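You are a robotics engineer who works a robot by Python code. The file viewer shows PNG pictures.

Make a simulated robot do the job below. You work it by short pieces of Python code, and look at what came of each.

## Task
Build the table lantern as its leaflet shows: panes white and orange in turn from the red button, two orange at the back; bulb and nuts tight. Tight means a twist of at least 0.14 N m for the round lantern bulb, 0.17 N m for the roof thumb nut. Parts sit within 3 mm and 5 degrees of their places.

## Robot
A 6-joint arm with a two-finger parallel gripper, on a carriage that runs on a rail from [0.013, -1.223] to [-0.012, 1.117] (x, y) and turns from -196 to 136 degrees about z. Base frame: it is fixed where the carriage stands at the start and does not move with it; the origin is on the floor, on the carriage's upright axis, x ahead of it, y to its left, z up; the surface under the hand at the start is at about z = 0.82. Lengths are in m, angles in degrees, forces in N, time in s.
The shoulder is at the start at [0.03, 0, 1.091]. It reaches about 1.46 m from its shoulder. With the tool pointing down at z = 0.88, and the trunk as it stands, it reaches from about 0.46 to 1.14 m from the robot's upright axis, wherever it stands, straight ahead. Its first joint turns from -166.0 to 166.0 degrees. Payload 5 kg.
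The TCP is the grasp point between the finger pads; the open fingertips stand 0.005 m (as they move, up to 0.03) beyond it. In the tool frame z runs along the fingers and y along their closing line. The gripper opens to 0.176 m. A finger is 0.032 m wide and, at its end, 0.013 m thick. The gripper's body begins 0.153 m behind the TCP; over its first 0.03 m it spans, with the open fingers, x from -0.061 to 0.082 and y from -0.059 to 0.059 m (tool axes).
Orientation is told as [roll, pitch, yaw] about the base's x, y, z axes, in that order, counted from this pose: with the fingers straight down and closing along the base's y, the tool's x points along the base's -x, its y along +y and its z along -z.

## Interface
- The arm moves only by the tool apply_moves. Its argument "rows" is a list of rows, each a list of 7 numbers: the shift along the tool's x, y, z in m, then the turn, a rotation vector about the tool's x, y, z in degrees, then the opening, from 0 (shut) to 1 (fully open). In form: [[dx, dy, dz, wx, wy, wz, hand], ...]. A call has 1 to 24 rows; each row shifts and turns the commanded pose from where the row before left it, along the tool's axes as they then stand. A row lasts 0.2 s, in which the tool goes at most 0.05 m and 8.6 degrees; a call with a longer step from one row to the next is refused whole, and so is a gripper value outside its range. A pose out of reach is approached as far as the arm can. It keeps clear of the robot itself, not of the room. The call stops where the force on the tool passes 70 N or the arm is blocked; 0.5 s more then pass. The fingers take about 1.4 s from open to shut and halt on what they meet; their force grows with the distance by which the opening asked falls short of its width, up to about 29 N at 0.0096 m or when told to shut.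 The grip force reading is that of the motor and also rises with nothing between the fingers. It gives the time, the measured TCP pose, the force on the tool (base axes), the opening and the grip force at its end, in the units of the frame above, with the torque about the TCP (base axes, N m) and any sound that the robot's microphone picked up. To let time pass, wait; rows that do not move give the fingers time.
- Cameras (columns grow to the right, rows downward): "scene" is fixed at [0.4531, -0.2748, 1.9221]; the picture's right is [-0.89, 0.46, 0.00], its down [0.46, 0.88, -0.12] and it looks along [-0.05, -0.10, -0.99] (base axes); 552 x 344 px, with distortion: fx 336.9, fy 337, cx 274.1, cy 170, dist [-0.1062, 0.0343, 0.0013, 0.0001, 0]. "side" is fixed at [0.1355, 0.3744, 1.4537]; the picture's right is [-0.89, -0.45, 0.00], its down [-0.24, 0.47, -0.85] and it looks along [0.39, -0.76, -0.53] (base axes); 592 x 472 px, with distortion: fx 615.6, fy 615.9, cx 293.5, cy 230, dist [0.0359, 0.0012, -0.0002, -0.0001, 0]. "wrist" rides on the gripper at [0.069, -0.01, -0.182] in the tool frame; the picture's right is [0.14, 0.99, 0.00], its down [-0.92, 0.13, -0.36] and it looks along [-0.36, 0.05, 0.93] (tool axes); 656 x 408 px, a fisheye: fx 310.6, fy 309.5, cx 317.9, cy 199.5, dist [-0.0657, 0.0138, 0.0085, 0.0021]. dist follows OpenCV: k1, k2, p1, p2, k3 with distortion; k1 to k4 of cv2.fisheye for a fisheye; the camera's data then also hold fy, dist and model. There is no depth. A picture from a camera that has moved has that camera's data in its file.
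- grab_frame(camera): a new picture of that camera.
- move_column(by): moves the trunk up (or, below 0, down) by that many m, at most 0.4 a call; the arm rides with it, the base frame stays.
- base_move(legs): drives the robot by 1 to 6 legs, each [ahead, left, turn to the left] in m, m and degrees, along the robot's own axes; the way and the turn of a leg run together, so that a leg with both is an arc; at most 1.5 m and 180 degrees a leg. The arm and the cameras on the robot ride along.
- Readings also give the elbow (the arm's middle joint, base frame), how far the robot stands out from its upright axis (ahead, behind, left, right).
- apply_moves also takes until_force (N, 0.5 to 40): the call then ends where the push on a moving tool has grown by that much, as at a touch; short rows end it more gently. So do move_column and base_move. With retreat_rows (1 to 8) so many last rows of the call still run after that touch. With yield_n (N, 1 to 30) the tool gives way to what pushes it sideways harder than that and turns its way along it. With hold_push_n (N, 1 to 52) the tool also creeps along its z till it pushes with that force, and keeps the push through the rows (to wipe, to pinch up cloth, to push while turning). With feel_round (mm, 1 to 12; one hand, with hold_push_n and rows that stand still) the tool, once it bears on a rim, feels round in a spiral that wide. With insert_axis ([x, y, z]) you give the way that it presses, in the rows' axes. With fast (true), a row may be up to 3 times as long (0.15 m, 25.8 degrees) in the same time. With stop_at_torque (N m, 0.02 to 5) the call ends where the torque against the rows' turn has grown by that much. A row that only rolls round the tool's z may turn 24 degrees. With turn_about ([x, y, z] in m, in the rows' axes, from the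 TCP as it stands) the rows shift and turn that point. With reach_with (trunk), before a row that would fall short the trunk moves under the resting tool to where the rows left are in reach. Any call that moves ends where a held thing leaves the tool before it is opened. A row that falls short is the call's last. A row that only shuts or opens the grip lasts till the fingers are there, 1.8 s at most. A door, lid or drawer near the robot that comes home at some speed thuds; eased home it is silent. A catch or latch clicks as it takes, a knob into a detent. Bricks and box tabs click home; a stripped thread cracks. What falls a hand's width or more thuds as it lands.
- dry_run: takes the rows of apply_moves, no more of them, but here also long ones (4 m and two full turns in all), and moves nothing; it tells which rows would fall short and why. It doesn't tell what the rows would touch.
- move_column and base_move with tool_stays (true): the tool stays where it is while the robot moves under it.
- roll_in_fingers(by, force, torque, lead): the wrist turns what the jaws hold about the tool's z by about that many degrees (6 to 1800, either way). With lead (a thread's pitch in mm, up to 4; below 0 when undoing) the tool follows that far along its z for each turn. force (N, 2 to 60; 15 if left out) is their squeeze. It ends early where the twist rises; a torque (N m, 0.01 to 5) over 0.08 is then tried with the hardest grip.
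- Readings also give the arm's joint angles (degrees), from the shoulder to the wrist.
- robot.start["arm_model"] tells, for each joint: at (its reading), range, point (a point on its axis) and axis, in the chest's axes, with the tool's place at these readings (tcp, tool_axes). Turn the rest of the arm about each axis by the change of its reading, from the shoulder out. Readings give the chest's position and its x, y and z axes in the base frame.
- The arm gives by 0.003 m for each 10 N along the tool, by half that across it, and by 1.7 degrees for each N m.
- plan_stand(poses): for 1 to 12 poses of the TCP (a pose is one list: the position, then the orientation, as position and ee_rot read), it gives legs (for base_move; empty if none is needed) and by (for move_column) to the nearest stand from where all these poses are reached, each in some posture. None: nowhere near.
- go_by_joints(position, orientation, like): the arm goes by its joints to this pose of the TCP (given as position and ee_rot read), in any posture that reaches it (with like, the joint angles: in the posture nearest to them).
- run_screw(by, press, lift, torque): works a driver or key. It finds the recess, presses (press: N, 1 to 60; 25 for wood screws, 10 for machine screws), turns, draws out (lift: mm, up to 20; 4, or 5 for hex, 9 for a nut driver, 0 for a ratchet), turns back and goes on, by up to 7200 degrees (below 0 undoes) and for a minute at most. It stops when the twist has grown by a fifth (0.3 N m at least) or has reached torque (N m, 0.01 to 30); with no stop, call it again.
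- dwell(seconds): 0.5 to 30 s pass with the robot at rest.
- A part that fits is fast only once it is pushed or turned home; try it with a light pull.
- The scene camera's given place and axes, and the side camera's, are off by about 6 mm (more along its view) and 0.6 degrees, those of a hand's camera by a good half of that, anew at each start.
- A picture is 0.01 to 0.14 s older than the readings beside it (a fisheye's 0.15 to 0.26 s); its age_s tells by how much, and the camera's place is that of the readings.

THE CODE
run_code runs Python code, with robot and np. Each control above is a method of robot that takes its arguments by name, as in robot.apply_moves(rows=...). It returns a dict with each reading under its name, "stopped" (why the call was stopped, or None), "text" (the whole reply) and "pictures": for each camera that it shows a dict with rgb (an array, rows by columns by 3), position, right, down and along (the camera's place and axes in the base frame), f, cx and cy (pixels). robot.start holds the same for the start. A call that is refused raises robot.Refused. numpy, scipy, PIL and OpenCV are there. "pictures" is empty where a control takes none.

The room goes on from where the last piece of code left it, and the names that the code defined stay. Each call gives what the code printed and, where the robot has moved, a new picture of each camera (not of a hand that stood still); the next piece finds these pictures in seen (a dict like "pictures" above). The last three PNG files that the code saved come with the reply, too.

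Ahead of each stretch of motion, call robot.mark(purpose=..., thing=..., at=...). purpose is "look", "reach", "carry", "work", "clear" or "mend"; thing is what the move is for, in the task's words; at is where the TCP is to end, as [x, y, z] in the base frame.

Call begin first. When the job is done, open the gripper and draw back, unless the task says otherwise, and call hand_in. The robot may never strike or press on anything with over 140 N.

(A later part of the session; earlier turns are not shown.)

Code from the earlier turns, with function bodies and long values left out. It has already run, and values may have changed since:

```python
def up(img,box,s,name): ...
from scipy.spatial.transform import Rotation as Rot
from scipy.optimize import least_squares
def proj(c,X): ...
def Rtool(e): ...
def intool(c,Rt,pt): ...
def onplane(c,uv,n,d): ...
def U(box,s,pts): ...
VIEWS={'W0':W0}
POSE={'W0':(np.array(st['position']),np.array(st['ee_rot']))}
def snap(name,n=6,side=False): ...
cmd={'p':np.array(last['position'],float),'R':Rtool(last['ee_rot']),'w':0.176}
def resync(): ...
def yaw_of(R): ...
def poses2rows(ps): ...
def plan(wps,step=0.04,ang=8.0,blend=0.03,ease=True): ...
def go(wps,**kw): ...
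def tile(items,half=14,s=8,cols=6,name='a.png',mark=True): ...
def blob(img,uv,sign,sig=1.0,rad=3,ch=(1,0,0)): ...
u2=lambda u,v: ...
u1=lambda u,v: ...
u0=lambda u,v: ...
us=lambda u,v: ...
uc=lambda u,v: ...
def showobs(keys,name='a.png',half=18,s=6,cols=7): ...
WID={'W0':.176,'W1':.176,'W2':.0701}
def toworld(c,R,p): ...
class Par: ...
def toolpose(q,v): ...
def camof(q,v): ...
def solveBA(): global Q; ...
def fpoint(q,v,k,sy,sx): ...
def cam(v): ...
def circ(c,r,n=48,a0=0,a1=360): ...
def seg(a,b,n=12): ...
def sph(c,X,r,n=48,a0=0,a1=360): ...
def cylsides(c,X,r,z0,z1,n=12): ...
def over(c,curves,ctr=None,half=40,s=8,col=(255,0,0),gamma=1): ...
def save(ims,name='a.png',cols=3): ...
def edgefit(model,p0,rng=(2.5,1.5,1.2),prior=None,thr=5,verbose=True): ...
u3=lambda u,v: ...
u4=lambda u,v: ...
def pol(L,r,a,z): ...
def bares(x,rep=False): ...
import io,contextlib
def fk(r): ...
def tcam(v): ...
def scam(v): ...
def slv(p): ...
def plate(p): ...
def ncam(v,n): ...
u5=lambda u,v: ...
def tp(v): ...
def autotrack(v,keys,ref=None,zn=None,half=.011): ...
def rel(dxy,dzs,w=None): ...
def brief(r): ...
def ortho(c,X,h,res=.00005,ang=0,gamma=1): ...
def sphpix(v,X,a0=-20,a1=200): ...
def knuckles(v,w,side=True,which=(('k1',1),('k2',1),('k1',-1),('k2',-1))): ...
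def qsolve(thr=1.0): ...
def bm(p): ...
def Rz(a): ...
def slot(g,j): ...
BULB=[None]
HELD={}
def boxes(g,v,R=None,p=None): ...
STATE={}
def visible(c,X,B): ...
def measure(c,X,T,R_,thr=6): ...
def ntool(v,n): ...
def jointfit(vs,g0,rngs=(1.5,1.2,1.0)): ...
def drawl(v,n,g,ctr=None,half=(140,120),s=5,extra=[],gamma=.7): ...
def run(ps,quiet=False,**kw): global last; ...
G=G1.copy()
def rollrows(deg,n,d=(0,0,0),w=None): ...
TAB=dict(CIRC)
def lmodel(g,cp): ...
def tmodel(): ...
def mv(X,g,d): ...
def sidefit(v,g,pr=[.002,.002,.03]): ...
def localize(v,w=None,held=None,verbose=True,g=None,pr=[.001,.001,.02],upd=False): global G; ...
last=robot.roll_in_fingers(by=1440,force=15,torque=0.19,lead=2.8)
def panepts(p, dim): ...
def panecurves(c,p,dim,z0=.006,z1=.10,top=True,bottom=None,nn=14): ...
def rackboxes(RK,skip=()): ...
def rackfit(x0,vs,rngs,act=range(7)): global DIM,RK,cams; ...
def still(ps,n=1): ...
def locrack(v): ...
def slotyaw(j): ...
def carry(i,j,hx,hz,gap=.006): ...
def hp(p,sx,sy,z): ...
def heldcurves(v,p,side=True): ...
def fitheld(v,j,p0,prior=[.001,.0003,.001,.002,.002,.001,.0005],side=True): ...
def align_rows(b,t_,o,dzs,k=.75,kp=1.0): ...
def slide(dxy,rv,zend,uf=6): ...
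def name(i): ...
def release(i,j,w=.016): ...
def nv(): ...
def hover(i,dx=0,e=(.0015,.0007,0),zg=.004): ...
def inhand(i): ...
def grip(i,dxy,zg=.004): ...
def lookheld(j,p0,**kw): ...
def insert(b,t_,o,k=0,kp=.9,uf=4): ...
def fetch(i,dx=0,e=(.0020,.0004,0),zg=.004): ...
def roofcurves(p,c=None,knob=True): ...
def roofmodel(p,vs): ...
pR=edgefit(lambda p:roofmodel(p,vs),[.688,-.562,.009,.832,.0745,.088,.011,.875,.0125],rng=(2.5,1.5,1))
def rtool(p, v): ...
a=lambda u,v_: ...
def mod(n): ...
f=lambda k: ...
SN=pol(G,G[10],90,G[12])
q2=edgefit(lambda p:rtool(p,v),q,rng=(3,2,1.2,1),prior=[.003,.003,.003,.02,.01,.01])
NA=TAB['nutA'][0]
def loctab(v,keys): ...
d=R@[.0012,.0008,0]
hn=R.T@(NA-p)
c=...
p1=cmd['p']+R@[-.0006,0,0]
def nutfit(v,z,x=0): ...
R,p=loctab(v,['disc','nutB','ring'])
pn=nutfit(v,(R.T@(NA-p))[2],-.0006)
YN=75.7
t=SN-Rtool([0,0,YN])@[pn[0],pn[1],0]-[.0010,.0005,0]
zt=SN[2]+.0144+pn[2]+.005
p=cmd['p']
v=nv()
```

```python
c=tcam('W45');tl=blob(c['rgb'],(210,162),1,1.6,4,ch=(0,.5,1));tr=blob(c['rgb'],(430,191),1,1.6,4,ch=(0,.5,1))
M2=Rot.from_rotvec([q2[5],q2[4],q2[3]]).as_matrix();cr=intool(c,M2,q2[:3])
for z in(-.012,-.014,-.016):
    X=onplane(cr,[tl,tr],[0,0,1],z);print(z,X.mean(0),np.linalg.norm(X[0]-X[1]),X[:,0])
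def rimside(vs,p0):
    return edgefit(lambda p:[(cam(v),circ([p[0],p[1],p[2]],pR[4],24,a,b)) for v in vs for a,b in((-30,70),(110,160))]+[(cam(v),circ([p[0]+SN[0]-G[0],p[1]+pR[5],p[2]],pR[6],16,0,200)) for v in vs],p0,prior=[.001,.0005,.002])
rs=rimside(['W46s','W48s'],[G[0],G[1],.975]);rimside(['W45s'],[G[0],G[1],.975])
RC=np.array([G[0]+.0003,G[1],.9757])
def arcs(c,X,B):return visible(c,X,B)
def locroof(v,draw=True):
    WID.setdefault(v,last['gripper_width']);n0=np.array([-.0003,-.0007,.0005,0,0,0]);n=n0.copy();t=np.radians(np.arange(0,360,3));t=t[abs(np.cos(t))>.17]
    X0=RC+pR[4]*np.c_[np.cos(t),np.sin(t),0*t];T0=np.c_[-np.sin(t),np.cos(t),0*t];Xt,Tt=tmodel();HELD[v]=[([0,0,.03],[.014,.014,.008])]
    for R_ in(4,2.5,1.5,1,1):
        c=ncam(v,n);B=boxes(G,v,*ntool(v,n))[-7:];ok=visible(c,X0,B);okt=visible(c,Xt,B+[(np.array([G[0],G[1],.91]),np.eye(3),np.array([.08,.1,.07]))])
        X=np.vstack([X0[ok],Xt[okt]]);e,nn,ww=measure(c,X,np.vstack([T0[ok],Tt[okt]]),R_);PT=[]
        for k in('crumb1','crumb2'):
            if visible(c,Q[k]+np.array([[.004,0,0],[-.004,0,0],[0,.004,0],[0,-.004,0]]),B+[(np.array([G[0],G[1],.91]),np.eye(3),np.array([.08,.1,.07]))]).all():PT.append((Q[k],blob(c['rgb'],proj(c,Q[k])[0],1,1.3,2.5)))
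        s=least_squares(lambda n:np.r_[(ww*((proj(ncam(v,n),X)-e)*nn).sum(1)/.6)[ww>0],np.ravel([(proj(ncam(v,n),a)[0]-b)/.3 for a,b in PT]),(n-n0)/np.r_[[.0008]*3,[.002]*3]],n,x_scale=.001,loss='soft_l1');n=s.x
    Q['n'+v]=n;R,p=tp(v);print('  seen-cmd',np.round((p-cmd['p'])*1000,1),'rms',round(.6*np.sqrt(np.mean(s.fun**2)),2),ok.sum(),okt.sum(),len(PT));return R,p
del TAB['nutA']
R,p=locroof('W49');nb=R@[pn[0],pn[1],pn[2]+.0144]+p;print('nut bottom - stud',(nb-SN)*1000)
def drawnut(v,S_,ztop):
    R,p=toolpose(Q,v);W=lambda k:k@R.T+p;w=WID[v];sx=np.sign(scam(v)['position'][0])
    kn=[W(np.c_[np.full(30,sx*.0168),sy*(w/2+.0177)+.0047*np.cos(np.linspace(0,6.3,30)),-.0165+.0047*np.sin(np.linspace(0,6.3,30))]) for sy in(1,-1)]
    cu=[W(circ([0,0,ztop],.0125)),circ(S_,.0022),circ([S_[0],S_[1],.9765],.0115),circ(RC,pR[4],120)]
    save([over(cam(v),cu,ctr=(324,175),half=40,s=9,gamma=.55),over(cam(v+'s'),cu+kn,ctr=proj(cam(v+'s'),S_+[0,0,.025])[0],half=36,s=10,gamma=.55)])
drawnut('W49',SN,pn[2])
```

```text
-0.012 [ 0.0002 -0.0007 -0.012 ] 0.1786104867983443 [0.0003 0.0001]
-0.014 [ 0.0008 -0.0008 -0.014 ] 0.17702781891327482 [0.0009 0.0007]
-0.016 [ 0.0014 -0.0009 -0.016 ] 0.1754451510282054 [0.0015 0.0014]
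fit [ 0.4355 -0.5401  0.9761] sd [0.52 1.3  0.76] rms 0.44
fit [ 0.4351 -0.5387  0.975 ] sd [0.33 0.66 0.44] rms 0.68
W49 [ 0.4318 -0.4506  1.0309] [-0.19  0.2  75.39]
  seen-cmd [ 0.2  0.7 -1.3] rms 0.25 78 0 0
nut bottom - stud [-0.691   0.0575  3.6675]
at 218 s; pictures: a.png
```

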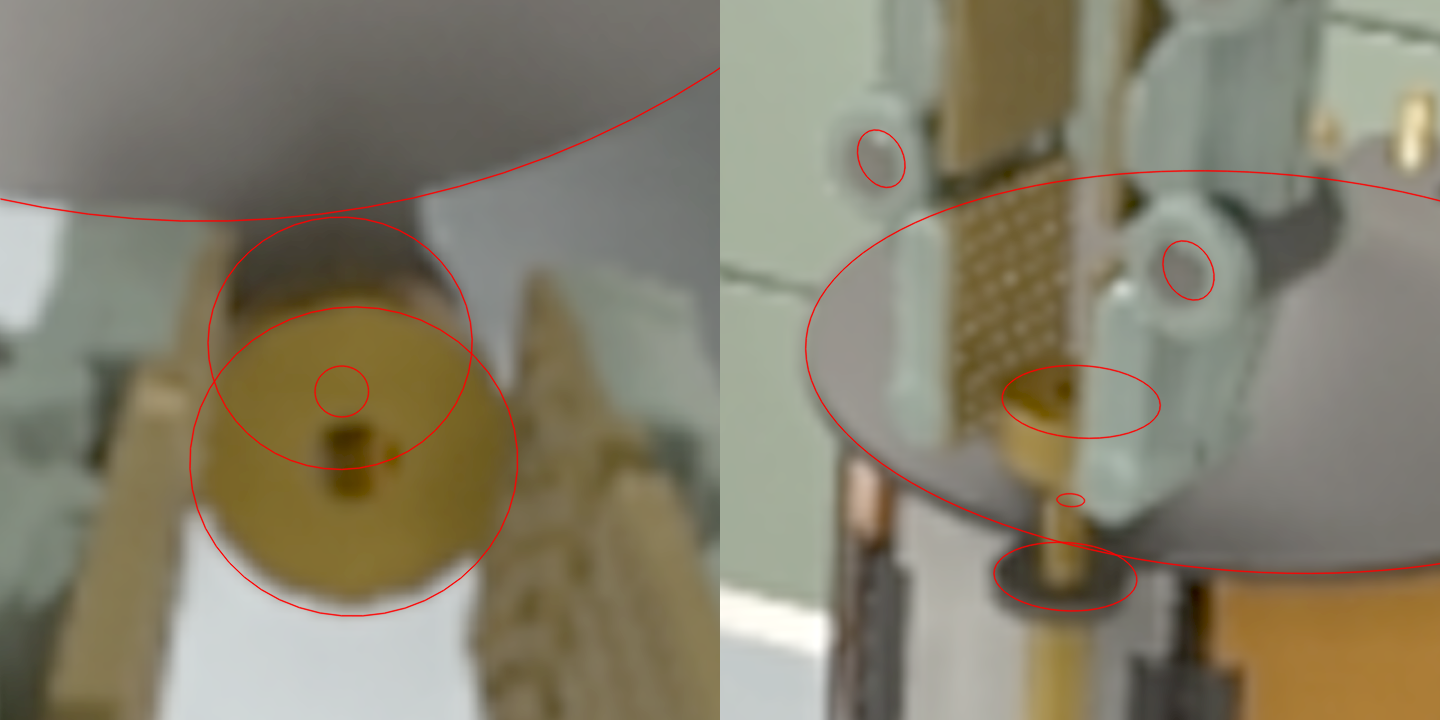

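```python
RC=np.array([G[0]+.001,G[1]+.0007,.9757])
r=run(rel([.0002,-.0004],[.0015]*9),until_force=3)
v=nv();snap(v,side=True);print(v);R,p=locroof(v);pn2=nutfit(v,pn[2],pn[0]);print('nut bottom - stud',(R@[pn2[0],pn2[1],pn[2]+.0144]+p-SN)*1000);drawnut(v,SN,pn[2])
```

```text
time: 220.5 | position: [0.433, -0.449, 1.0193] | ee_rot: [-0.2, 0.1, 75.4] | contact_force: [-0.5, 0.2, 0.1] | wrist_torque: [-0.03, 0.0, 0.01] | gripper_width: 0.0233 | grip_force: 22.5 | joint angles: [57.6, 31.0, 0.0, 99.7, 0.1, 49.1, -133.4]
  cmd [ 0.4318 -0.4517  1.0187] fk [ 0.4331 -0.4494  1.0195]
W50 cam in tool [ 0.0695 -0.0103 -0.1822] [-0.3595  0.0509  0.9317]
W50
W50 [ 0.433  -0.4503  1.0198] [-0.21  0.11 75.41]
  seen-cmd [1.1 1.4 1.1] rms 0.14 76 0 0
fit [-0.0002  0.0001  0.0245] sd [0.27 0.08 0.76] rms 0.38
nut bottom - stud [ 0.4242  0.8372 -7.4327]
at 221 s; pictures: scene, wrist, side, a.png
```

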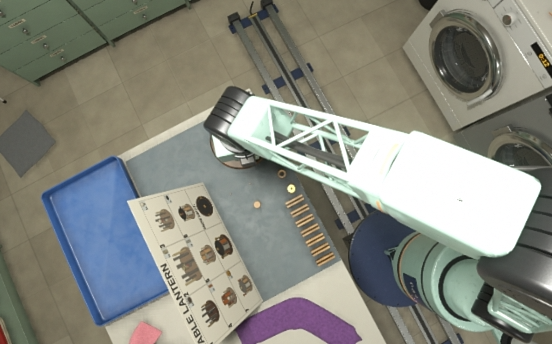

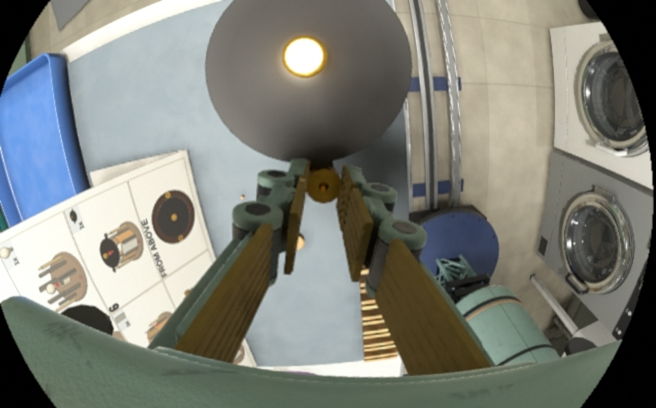

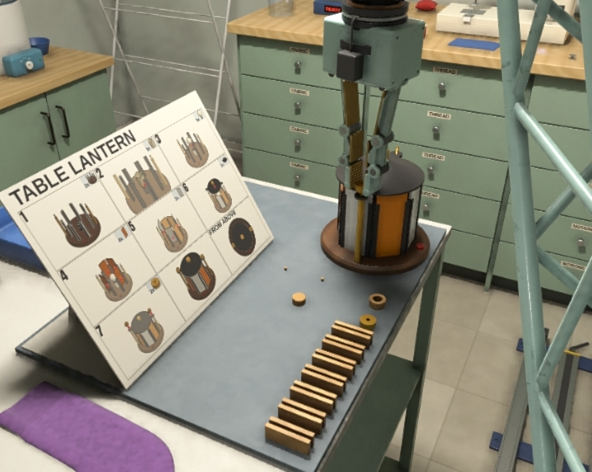

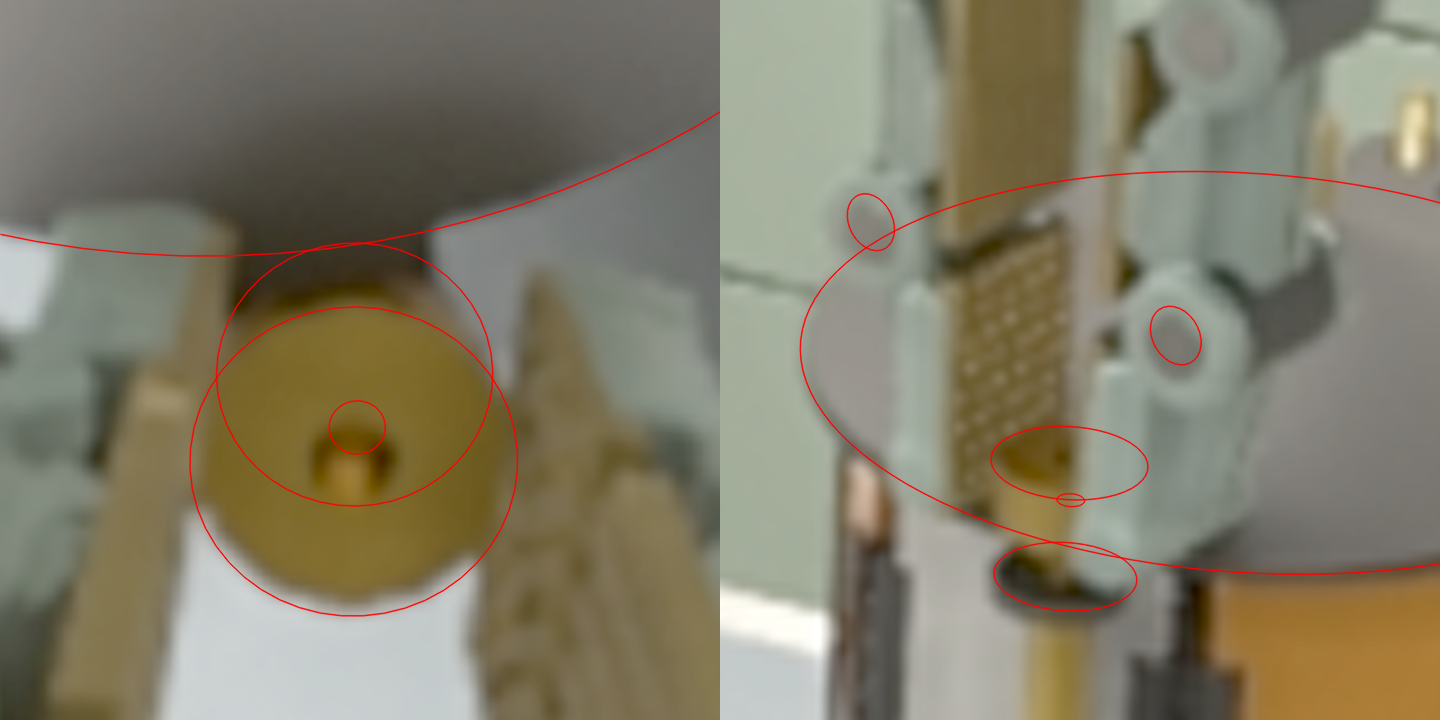

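```python
r=run(rel([0,0],[.001]*6),until_force=2.5)
v=nv();snap(v,side=True);print(v);R,p=locroof(v);pn2=nutfit(v,pn[2],pn[0]);print('nut bottom - stud',(R@[pn2[0],pn2[1],pn[2]+.0144]+p-SN)*1000);drawnut(v,SN,pn[2])
```

```text
time: 221.7 | position: [0.4326, -0.4496, 1.0179] | ee_rot: [-0.2, 0.1, 75.4] | contact_force: [0.2, 0.0, -3.2] | wrist_torque: [0.04, -0.02, 0.04] | gripper_width: 0.0233 | grip_force: 22.5 | joint angles: [57.6, 31.1, 0.0, 99.7, 0.1, 48.9, -133.3] | stopped in row 3: the force on the tool changed by as much as was asked; the commanded pose now lies on the row's line, as far along as the tool got
  cmd [ 0.4318 -0.4517  1.0179] fk [ 0.4337 -0.4504  1.0181]
W51 cam in tool [ 0.0676 -0.0098 -0.1813] [-0.3599  0.0495  0.9316]
W51
W51 [ 0.4329 -0.4501  1.0166] [-0.21  0.07 75.41]
  seen-cmd [ 1.   1.6 -1.3] rms 0.23 75 0 0
fit [-0.0006  0.0001  0.0257] sd [0.27 0.08 0.76] rms 0.44
nut bottom - stud [  0.3982   1.5206 -10.5952]
at 222 s; pictures: scene, wrist, side, a.png
```

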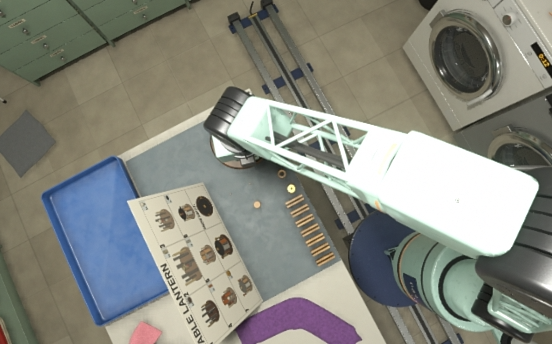

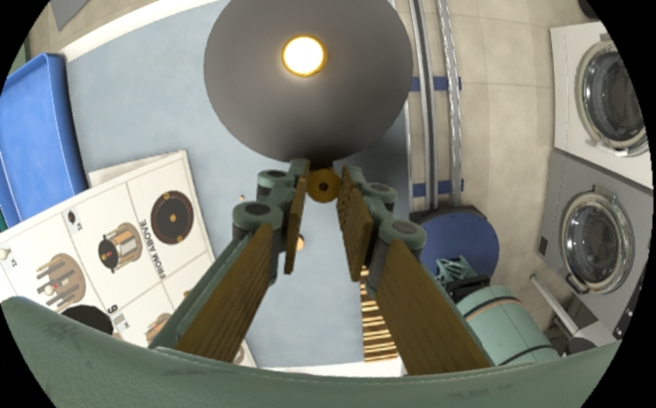

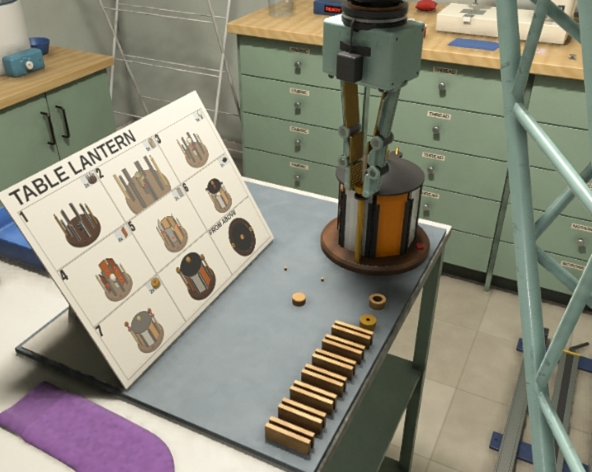

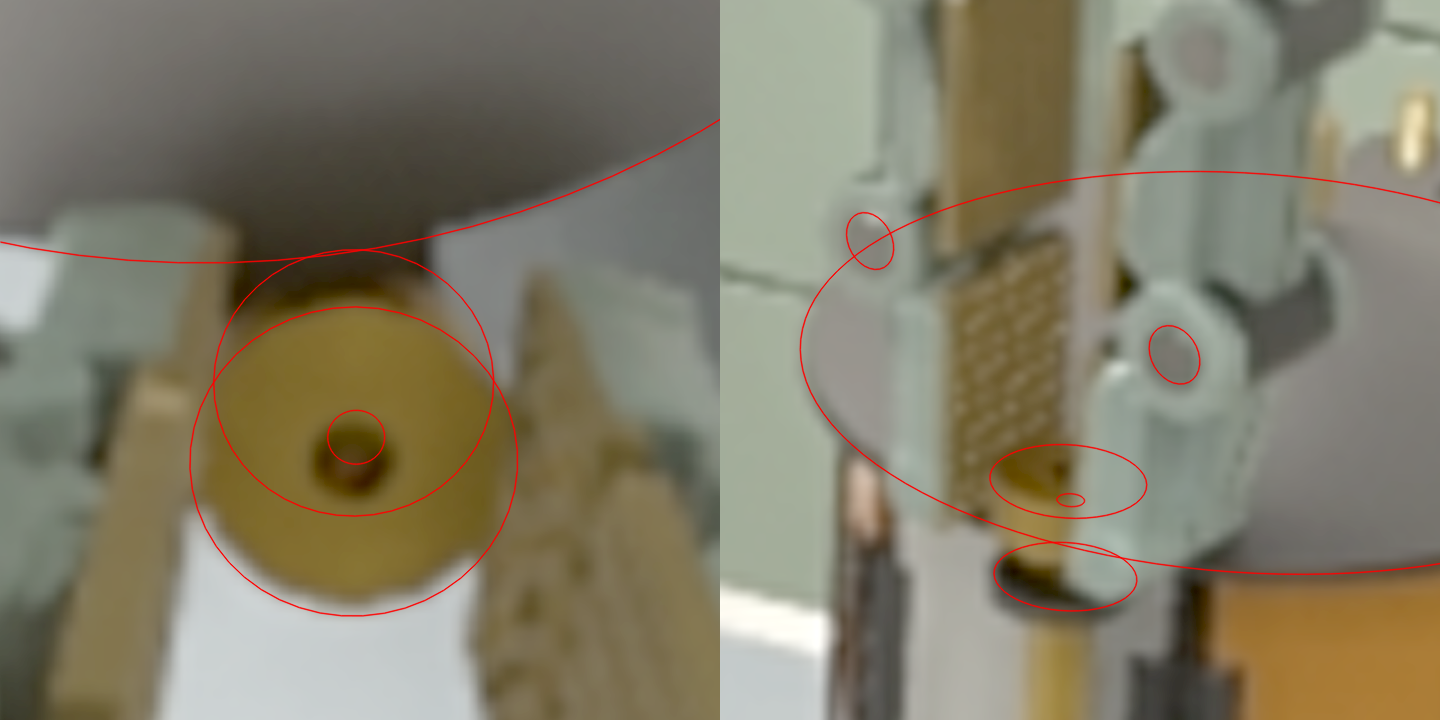

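```python
robot.mark(purpose='work',thing='roof thumb nut',at=[float(SN[0]),float(SN[1]),1.015])
def rolls(angs,w=None):return [(cmd['p'].copy(),cmd['R']@Rz(a),cmd['w'] if w is None else w) for a in np.cumsum(angs)]
r=run(rolls([10]+[20]*13+[10,0]),hold_push_n=2,stop_at_torque=0.12)
v=nv();snap(v,side=True);print(v);R,p=locroof(v);pn2=nutfit(v,pn[2],pn[0]);print('nut bottom - stud',(R@[pn2[0],pn2[1],pn[2]+.0144]+p-SN)*1000);drawnut(v,SN,pn[2])
```

```text
time: 226.8 | position: [0.4318, -0.4504, 1.0145] | ee_rot: [0.1, 0.0, 155.2] | contact_force: [-1.9, -2.6, 1.4] | wrist_torque: [-0.08, 0.18, -0.02] | gripper_width: 0.0233 | grip_force: 21.9 | joint angles: [57.6, 31.2, 0.0, 99.8, -0.2, 48.8, 147.0]
  cmd [ 0.4318 -0.4517  1.0145] fk [ 0.4322 -0.4507  1.0159]
W52 cam in tool [ 0.0703 -0.0098 -0.1839] [-0.3562  0.0518  0.9329]
W52
W52 [ 0.4314 -0.4529  1.0146] [ -0.13  -0.11 158.71]
  seen-cmd [-0.5 -1.2  0.1] rms 2.08 78 28 2
fit [-0.0001  0.      0.0234] sd [0.23 0.08 0.72] rms 0.28
nut bottom - stud [ -1.4221  -1.7581 -12.5968]
at 227 s; pictures: scene, wrist, side, a.png
```

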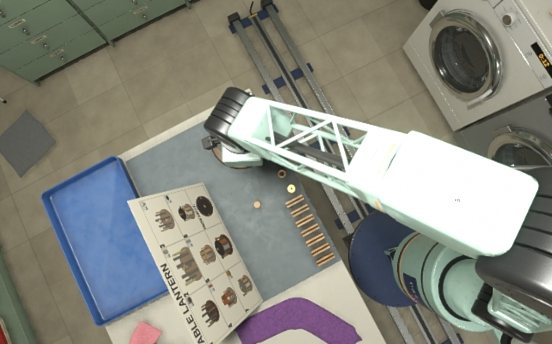

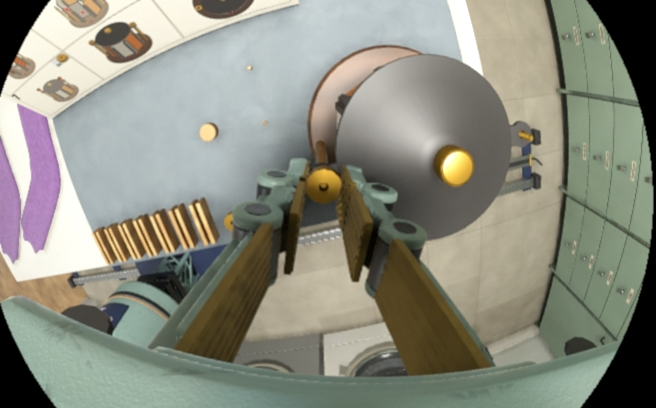

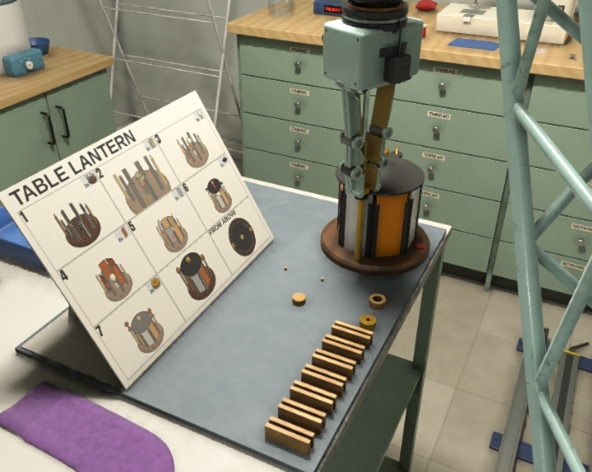

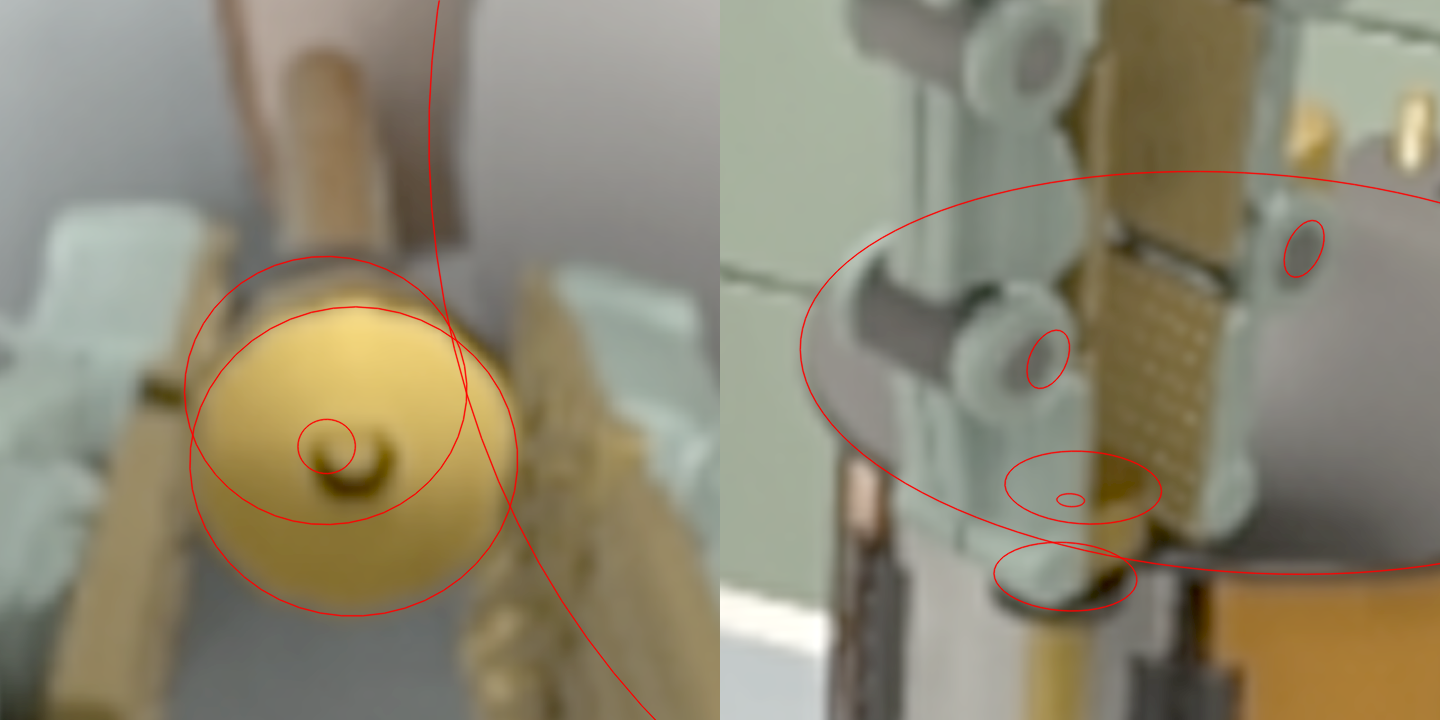

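```python
def locroof2(v,yaws=(0,2,4,6,8)):
    P0=POSE[v];best=None
    for dy in yaws:
        POSE[v]=(P0[0],P0[1]+[0,0,dy])
        with contextlib.redirect_stdout(io.StringIO()) as f:locroof(v)
        rms=float(f.getvalue().split('rms')[1].split()[0])
        if best is None or rms<best[0]:best=(rms,dy)
    POSE[v]=(P0[0],P0[1]+[0,0,best[1]]);R,p=locroof(v)
    POSE[v]=(P0[0],np.r_[P0[1][:2],yaw_of(R)]);return locroof(v)
R,p=locroof2('W52');drawnut('W52',SN,pn[2])
save([over(cam(v),[],ctr=proj(cam(v),SN)[0],half=18,s=12,gamma=.5) for v in('W50s','W51s','W52s')]+[over(cam(v),[],ctr=(324,184),half=22,s=10,gamma=.6) for v in('W50','W51','W52')],'b.png')
```

```text
W52 [ 0.4322 -0.4494  1.0154] [  0.85   0.26 159.14]
  seen-cmd [0.3 2.2 0.9] rms 0.56 78 28 2
W52 [ 0.4322 -0.4495  1.0154] [  0.85   0.24 159.12]
  seen-cmd [0.4 2.2 0.9] rms 0.56 78 28 2
at 227 s; pictures: a.png, b.png
```

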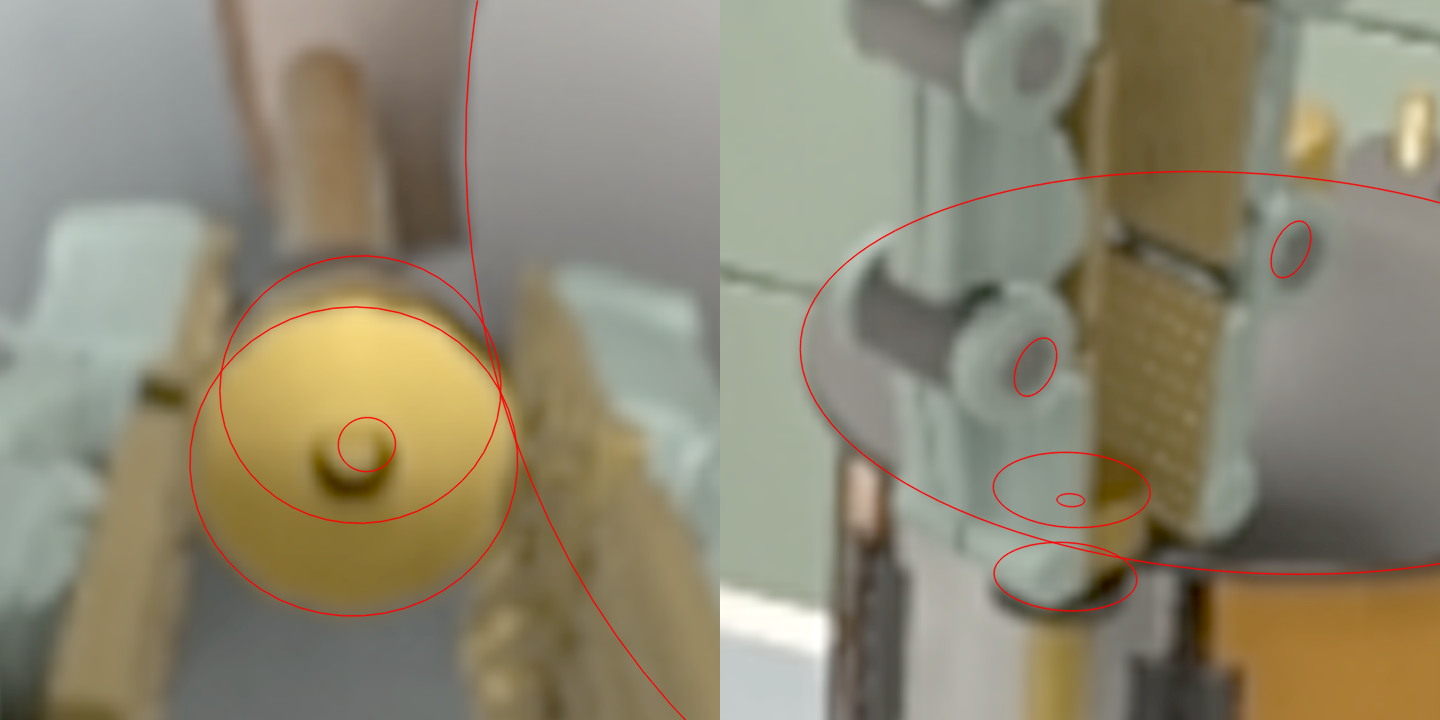

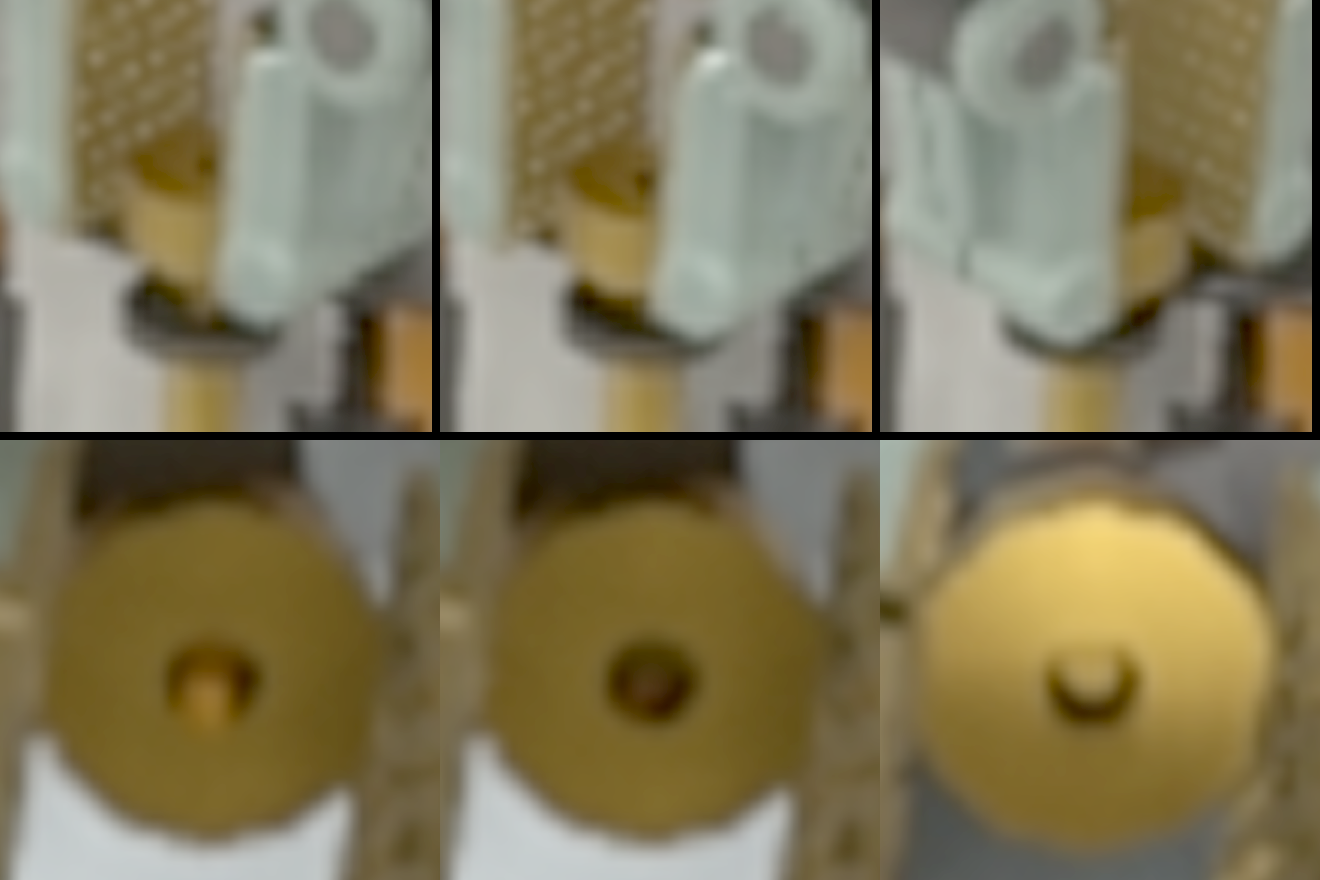

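```python
last=robot.roll_in_fingers(by=1080,force=15,torque=0.24,lead=0.3);brief(last);print(fk(last))
v=nv();snap(v,side=True);print(v);R,p=locroof(v);drawnut(v,SN,p[2]-.9909);sidefit(v+'s',G)
save([over(cam(v+'s'),[],ctr=proj(cam(v+'s'),SN)[0],half=25,s=12,gamma=.5),over(cam(v),[],ctr=(324,184),half=30,s=10,gamma=.6)],'b.png')
```

```text
time: 275.0 | position: [0.4321, -0.4502, 1.0141] | ee_rot: [0.6, -0.2, 154.8] | contact_force: [0.8, -0.3, 0.1] | mean force: [0.01, 0.19, 0.26] | wrist_torque: [0.01, -0.01, -0.01] | gripper_width: 0.0354 | grip_force: 0.0 | joint angles: [57.3, 31.3, 0.0, 99.8, -0.8, 48.7, 148.2] | fingers rolled: 1080.0 | strokes: 7
(array([ 0.434 , -0.4494,  1.0137]), array([  0.62,  -0.15, 154.79]))
W53 cam in tool [ 0.0695 -0.0113 -0.1836] [-0.3596  0.0509  0.9316]
W53
W53 [ 0.4335 -0.45    1.0138] [  0.94  -0.28 155.05]
  seen-cmd [ 1.7  1.7 -0.7] rms 0.4 78 28 2
W53s side: base shift mm [-0.06  1.36] deg 0.25
at 275 s; pictures: scene, wrist, side, a.png, b.png
```

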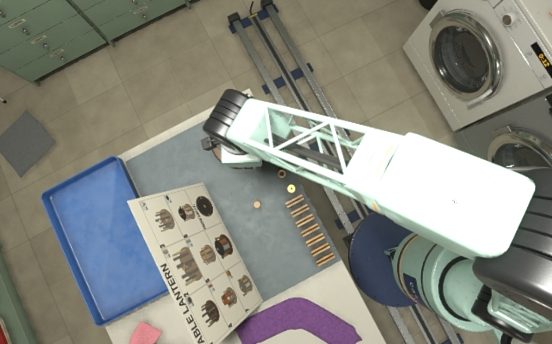

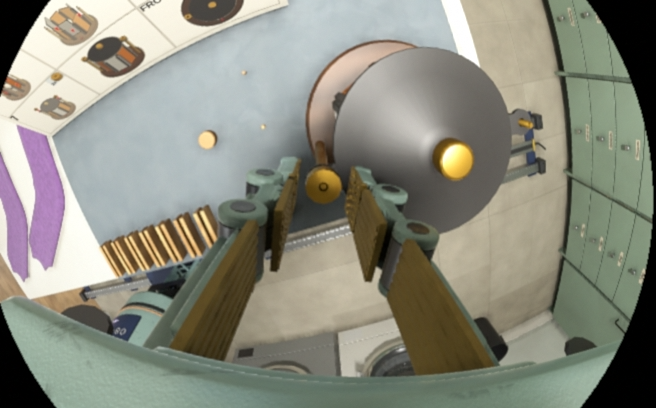

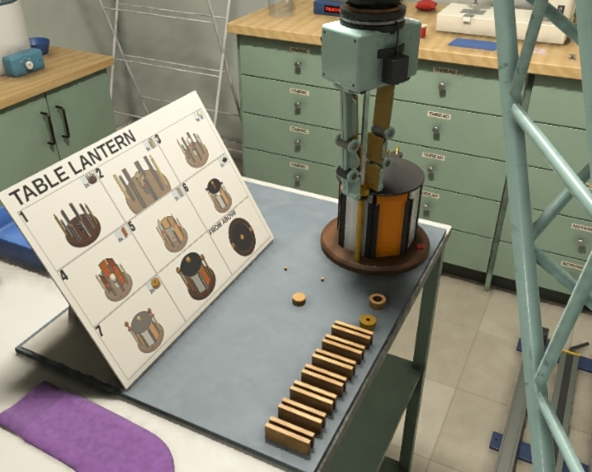

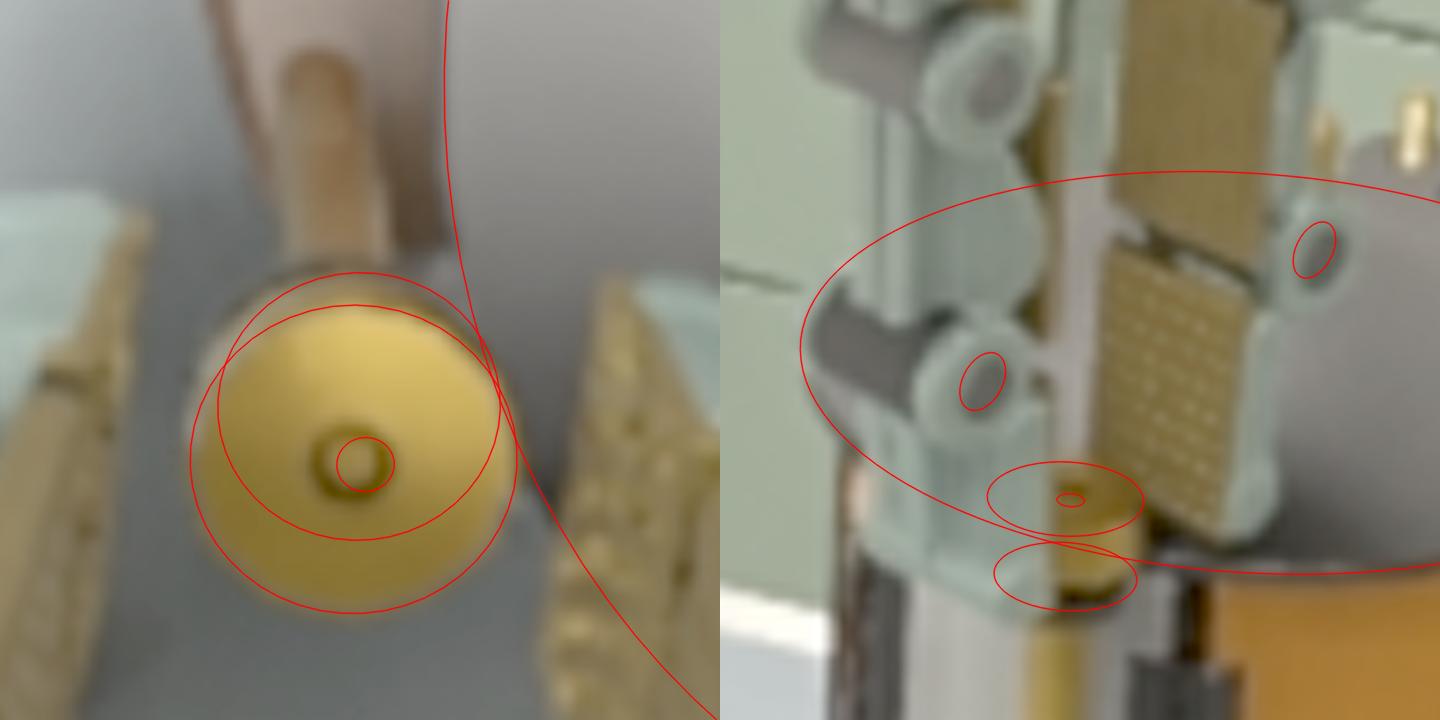

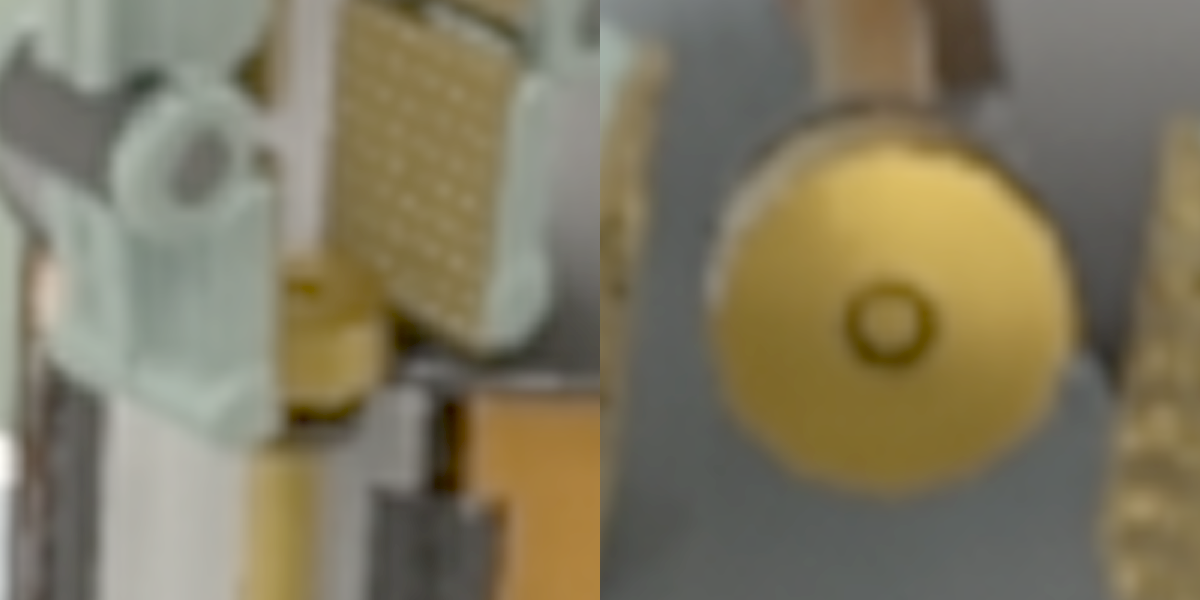

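```python
def nutfree(v,z0=.023):
    c=tcam(v);p=edgefit(lambda p_:[(c,circ(p_[:3],.0125,60)),(c,circ(p_[:3],.0034,20))],[0,0,z0]);return p
pf=nutfree('W53');nutfree('W47');nutfree('W46',.044)
R,p=toolpose(Q,'W53');print(R@pf+p)
c=cam('W53s');save([over(c,[circ([SN[0],SN[1],z],.0125,30,100,210)],ctr=proj(c,SN)[0],half=15,s=15,gamma=.5) for z in(.9909,.9809)]+[over(cam('W51s'),[circ([SN[0],SN[1],z],.0125,30,10,120) for z in(.9950,.985)],ctr=proj(c,SN)[0],half=15,s=15,gamma=.5)])
for v in('W46s','W48s','W49s','W51s','W52s','W53s'):STATE[v[:-1]]=(list(range(7)),BULB[0]);sidefit(v,G)
a=VIEWS['W51s']['rgb'].astype(int);b_=VIEWS['W53s']['rgb'].astype(int);up(np.clip(128+3*(a-b_),0,255).astype(np.uint8),(310,130,450,280),6,'b.png')
```

```text
fit [-0.0008  0.      0.025 ] sd [0.24 0.08 0.73] rms 0.23
fit [-0.0014  0.0007  0.0231] sd [0.19 0.06 0.56] rms 0.32
fit [0.0011 0.0007 0.0448] sd [0.19 0.06 0.65] rms 0.31
[ 0.4324 -0.4499  0.9888]
W46s side: base shift mm [-0.19  0.92] deg 0.02
W48s side: base shift mm [0.14 0.05] deg 0.08
W49s side: base shift mm [0.07 0.67] deg 0.2
W51s side: base shift mm [0.12 0.6 ] deg 0.28
W52s side: base shift mm [-0.    0.22] deg -0.01
W53s side: base shift mm [-0.09  1.27] deg 0.2
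at 275 s; pictures: a.png, b.png
```

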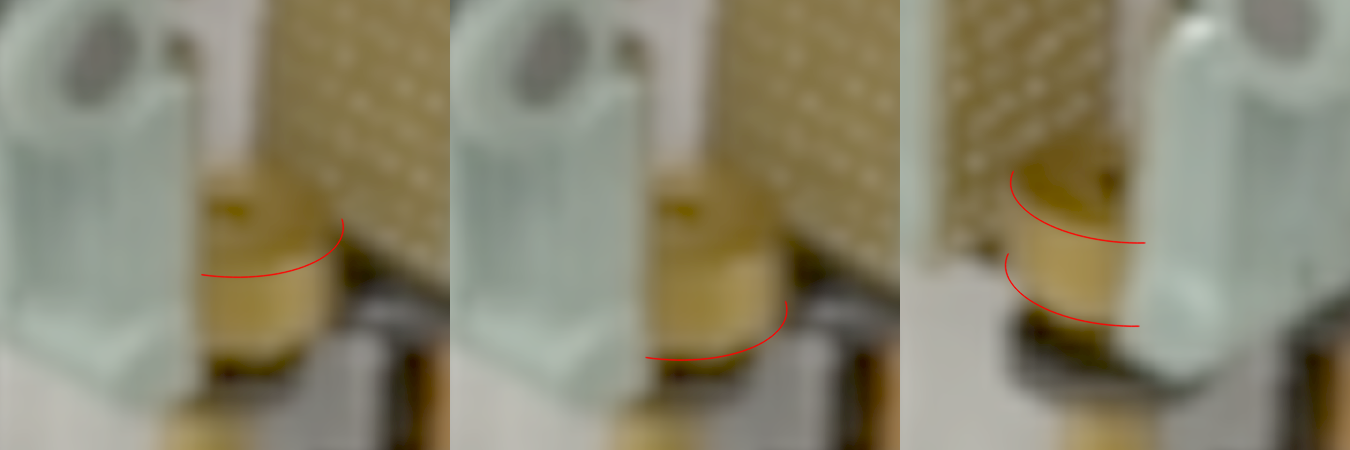

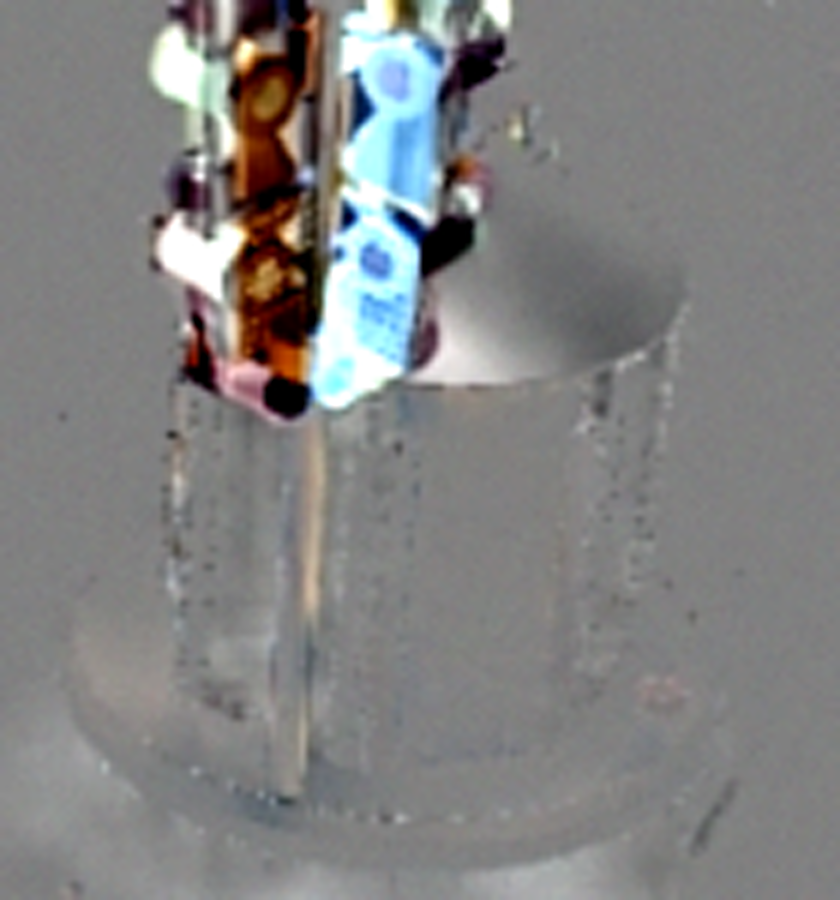

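```python
last=robot.roll_in_fingers(by=720,force=15,torque=0.24,lead=0.1);brief(last);print(fk(last))
v=nv();snap(v,side=True);print(v);R,p=locroof(v);drawnut(v,SN,p[2]-.9909);pf=nutfree(v);print(R@pf+p)
save([over(cam(v+'s'),[],ctr=proj(cam(v+'s'),SN)[0],half=25,s=12,gamma=.5),over(cam(v),[],ctr=(324,184),half=30,s=10,gamma=.6)],'b.png')
```

```text
time: 290.8 | position: [0.4328, -0.4506, 1.013] | ee_rot: [-0.6, -0.1, -86.7] | contact_force: [-0.7, -1.2, -0.3] | mean force: [0.11, -0.01, -0.06] | wrist_torque: [-0.01, 0.01, 0.04] | gripper_width: 0.0354 | grip_force: 0.3 | joint angles: [57.3, 31.5, 0.0, 99.5, -0.8, 49.1, 29.6] | fingers rolled: 101.0 | strokes: 3 | stopped: the twist at the wrist rose to the torque asked for
(array([ 0.4344, -0.4499,  1.013 ]), array([ -0.58,  -0.21, -86.62]))
W54 cam in tool [ 0.0713 -0.0088 -0.1828] [-0.3592  0.0494  0.932 ]
W54
W54 [ 0.4328 -0.4507  1.0133] [ -0.58  -0.05 -86.72]
  seen-cmd [ 1.   0.9 -1.2] rms 0.22 19 84 2
fit [ 0.0037 -0.0011  0.013 ] sd [0.28 0.09 0.82] rms 0.54
[ 0.4314 -0.4471  1.0002]
at 291 s; pictures: scene, wrist, side, a.png, b.png
```

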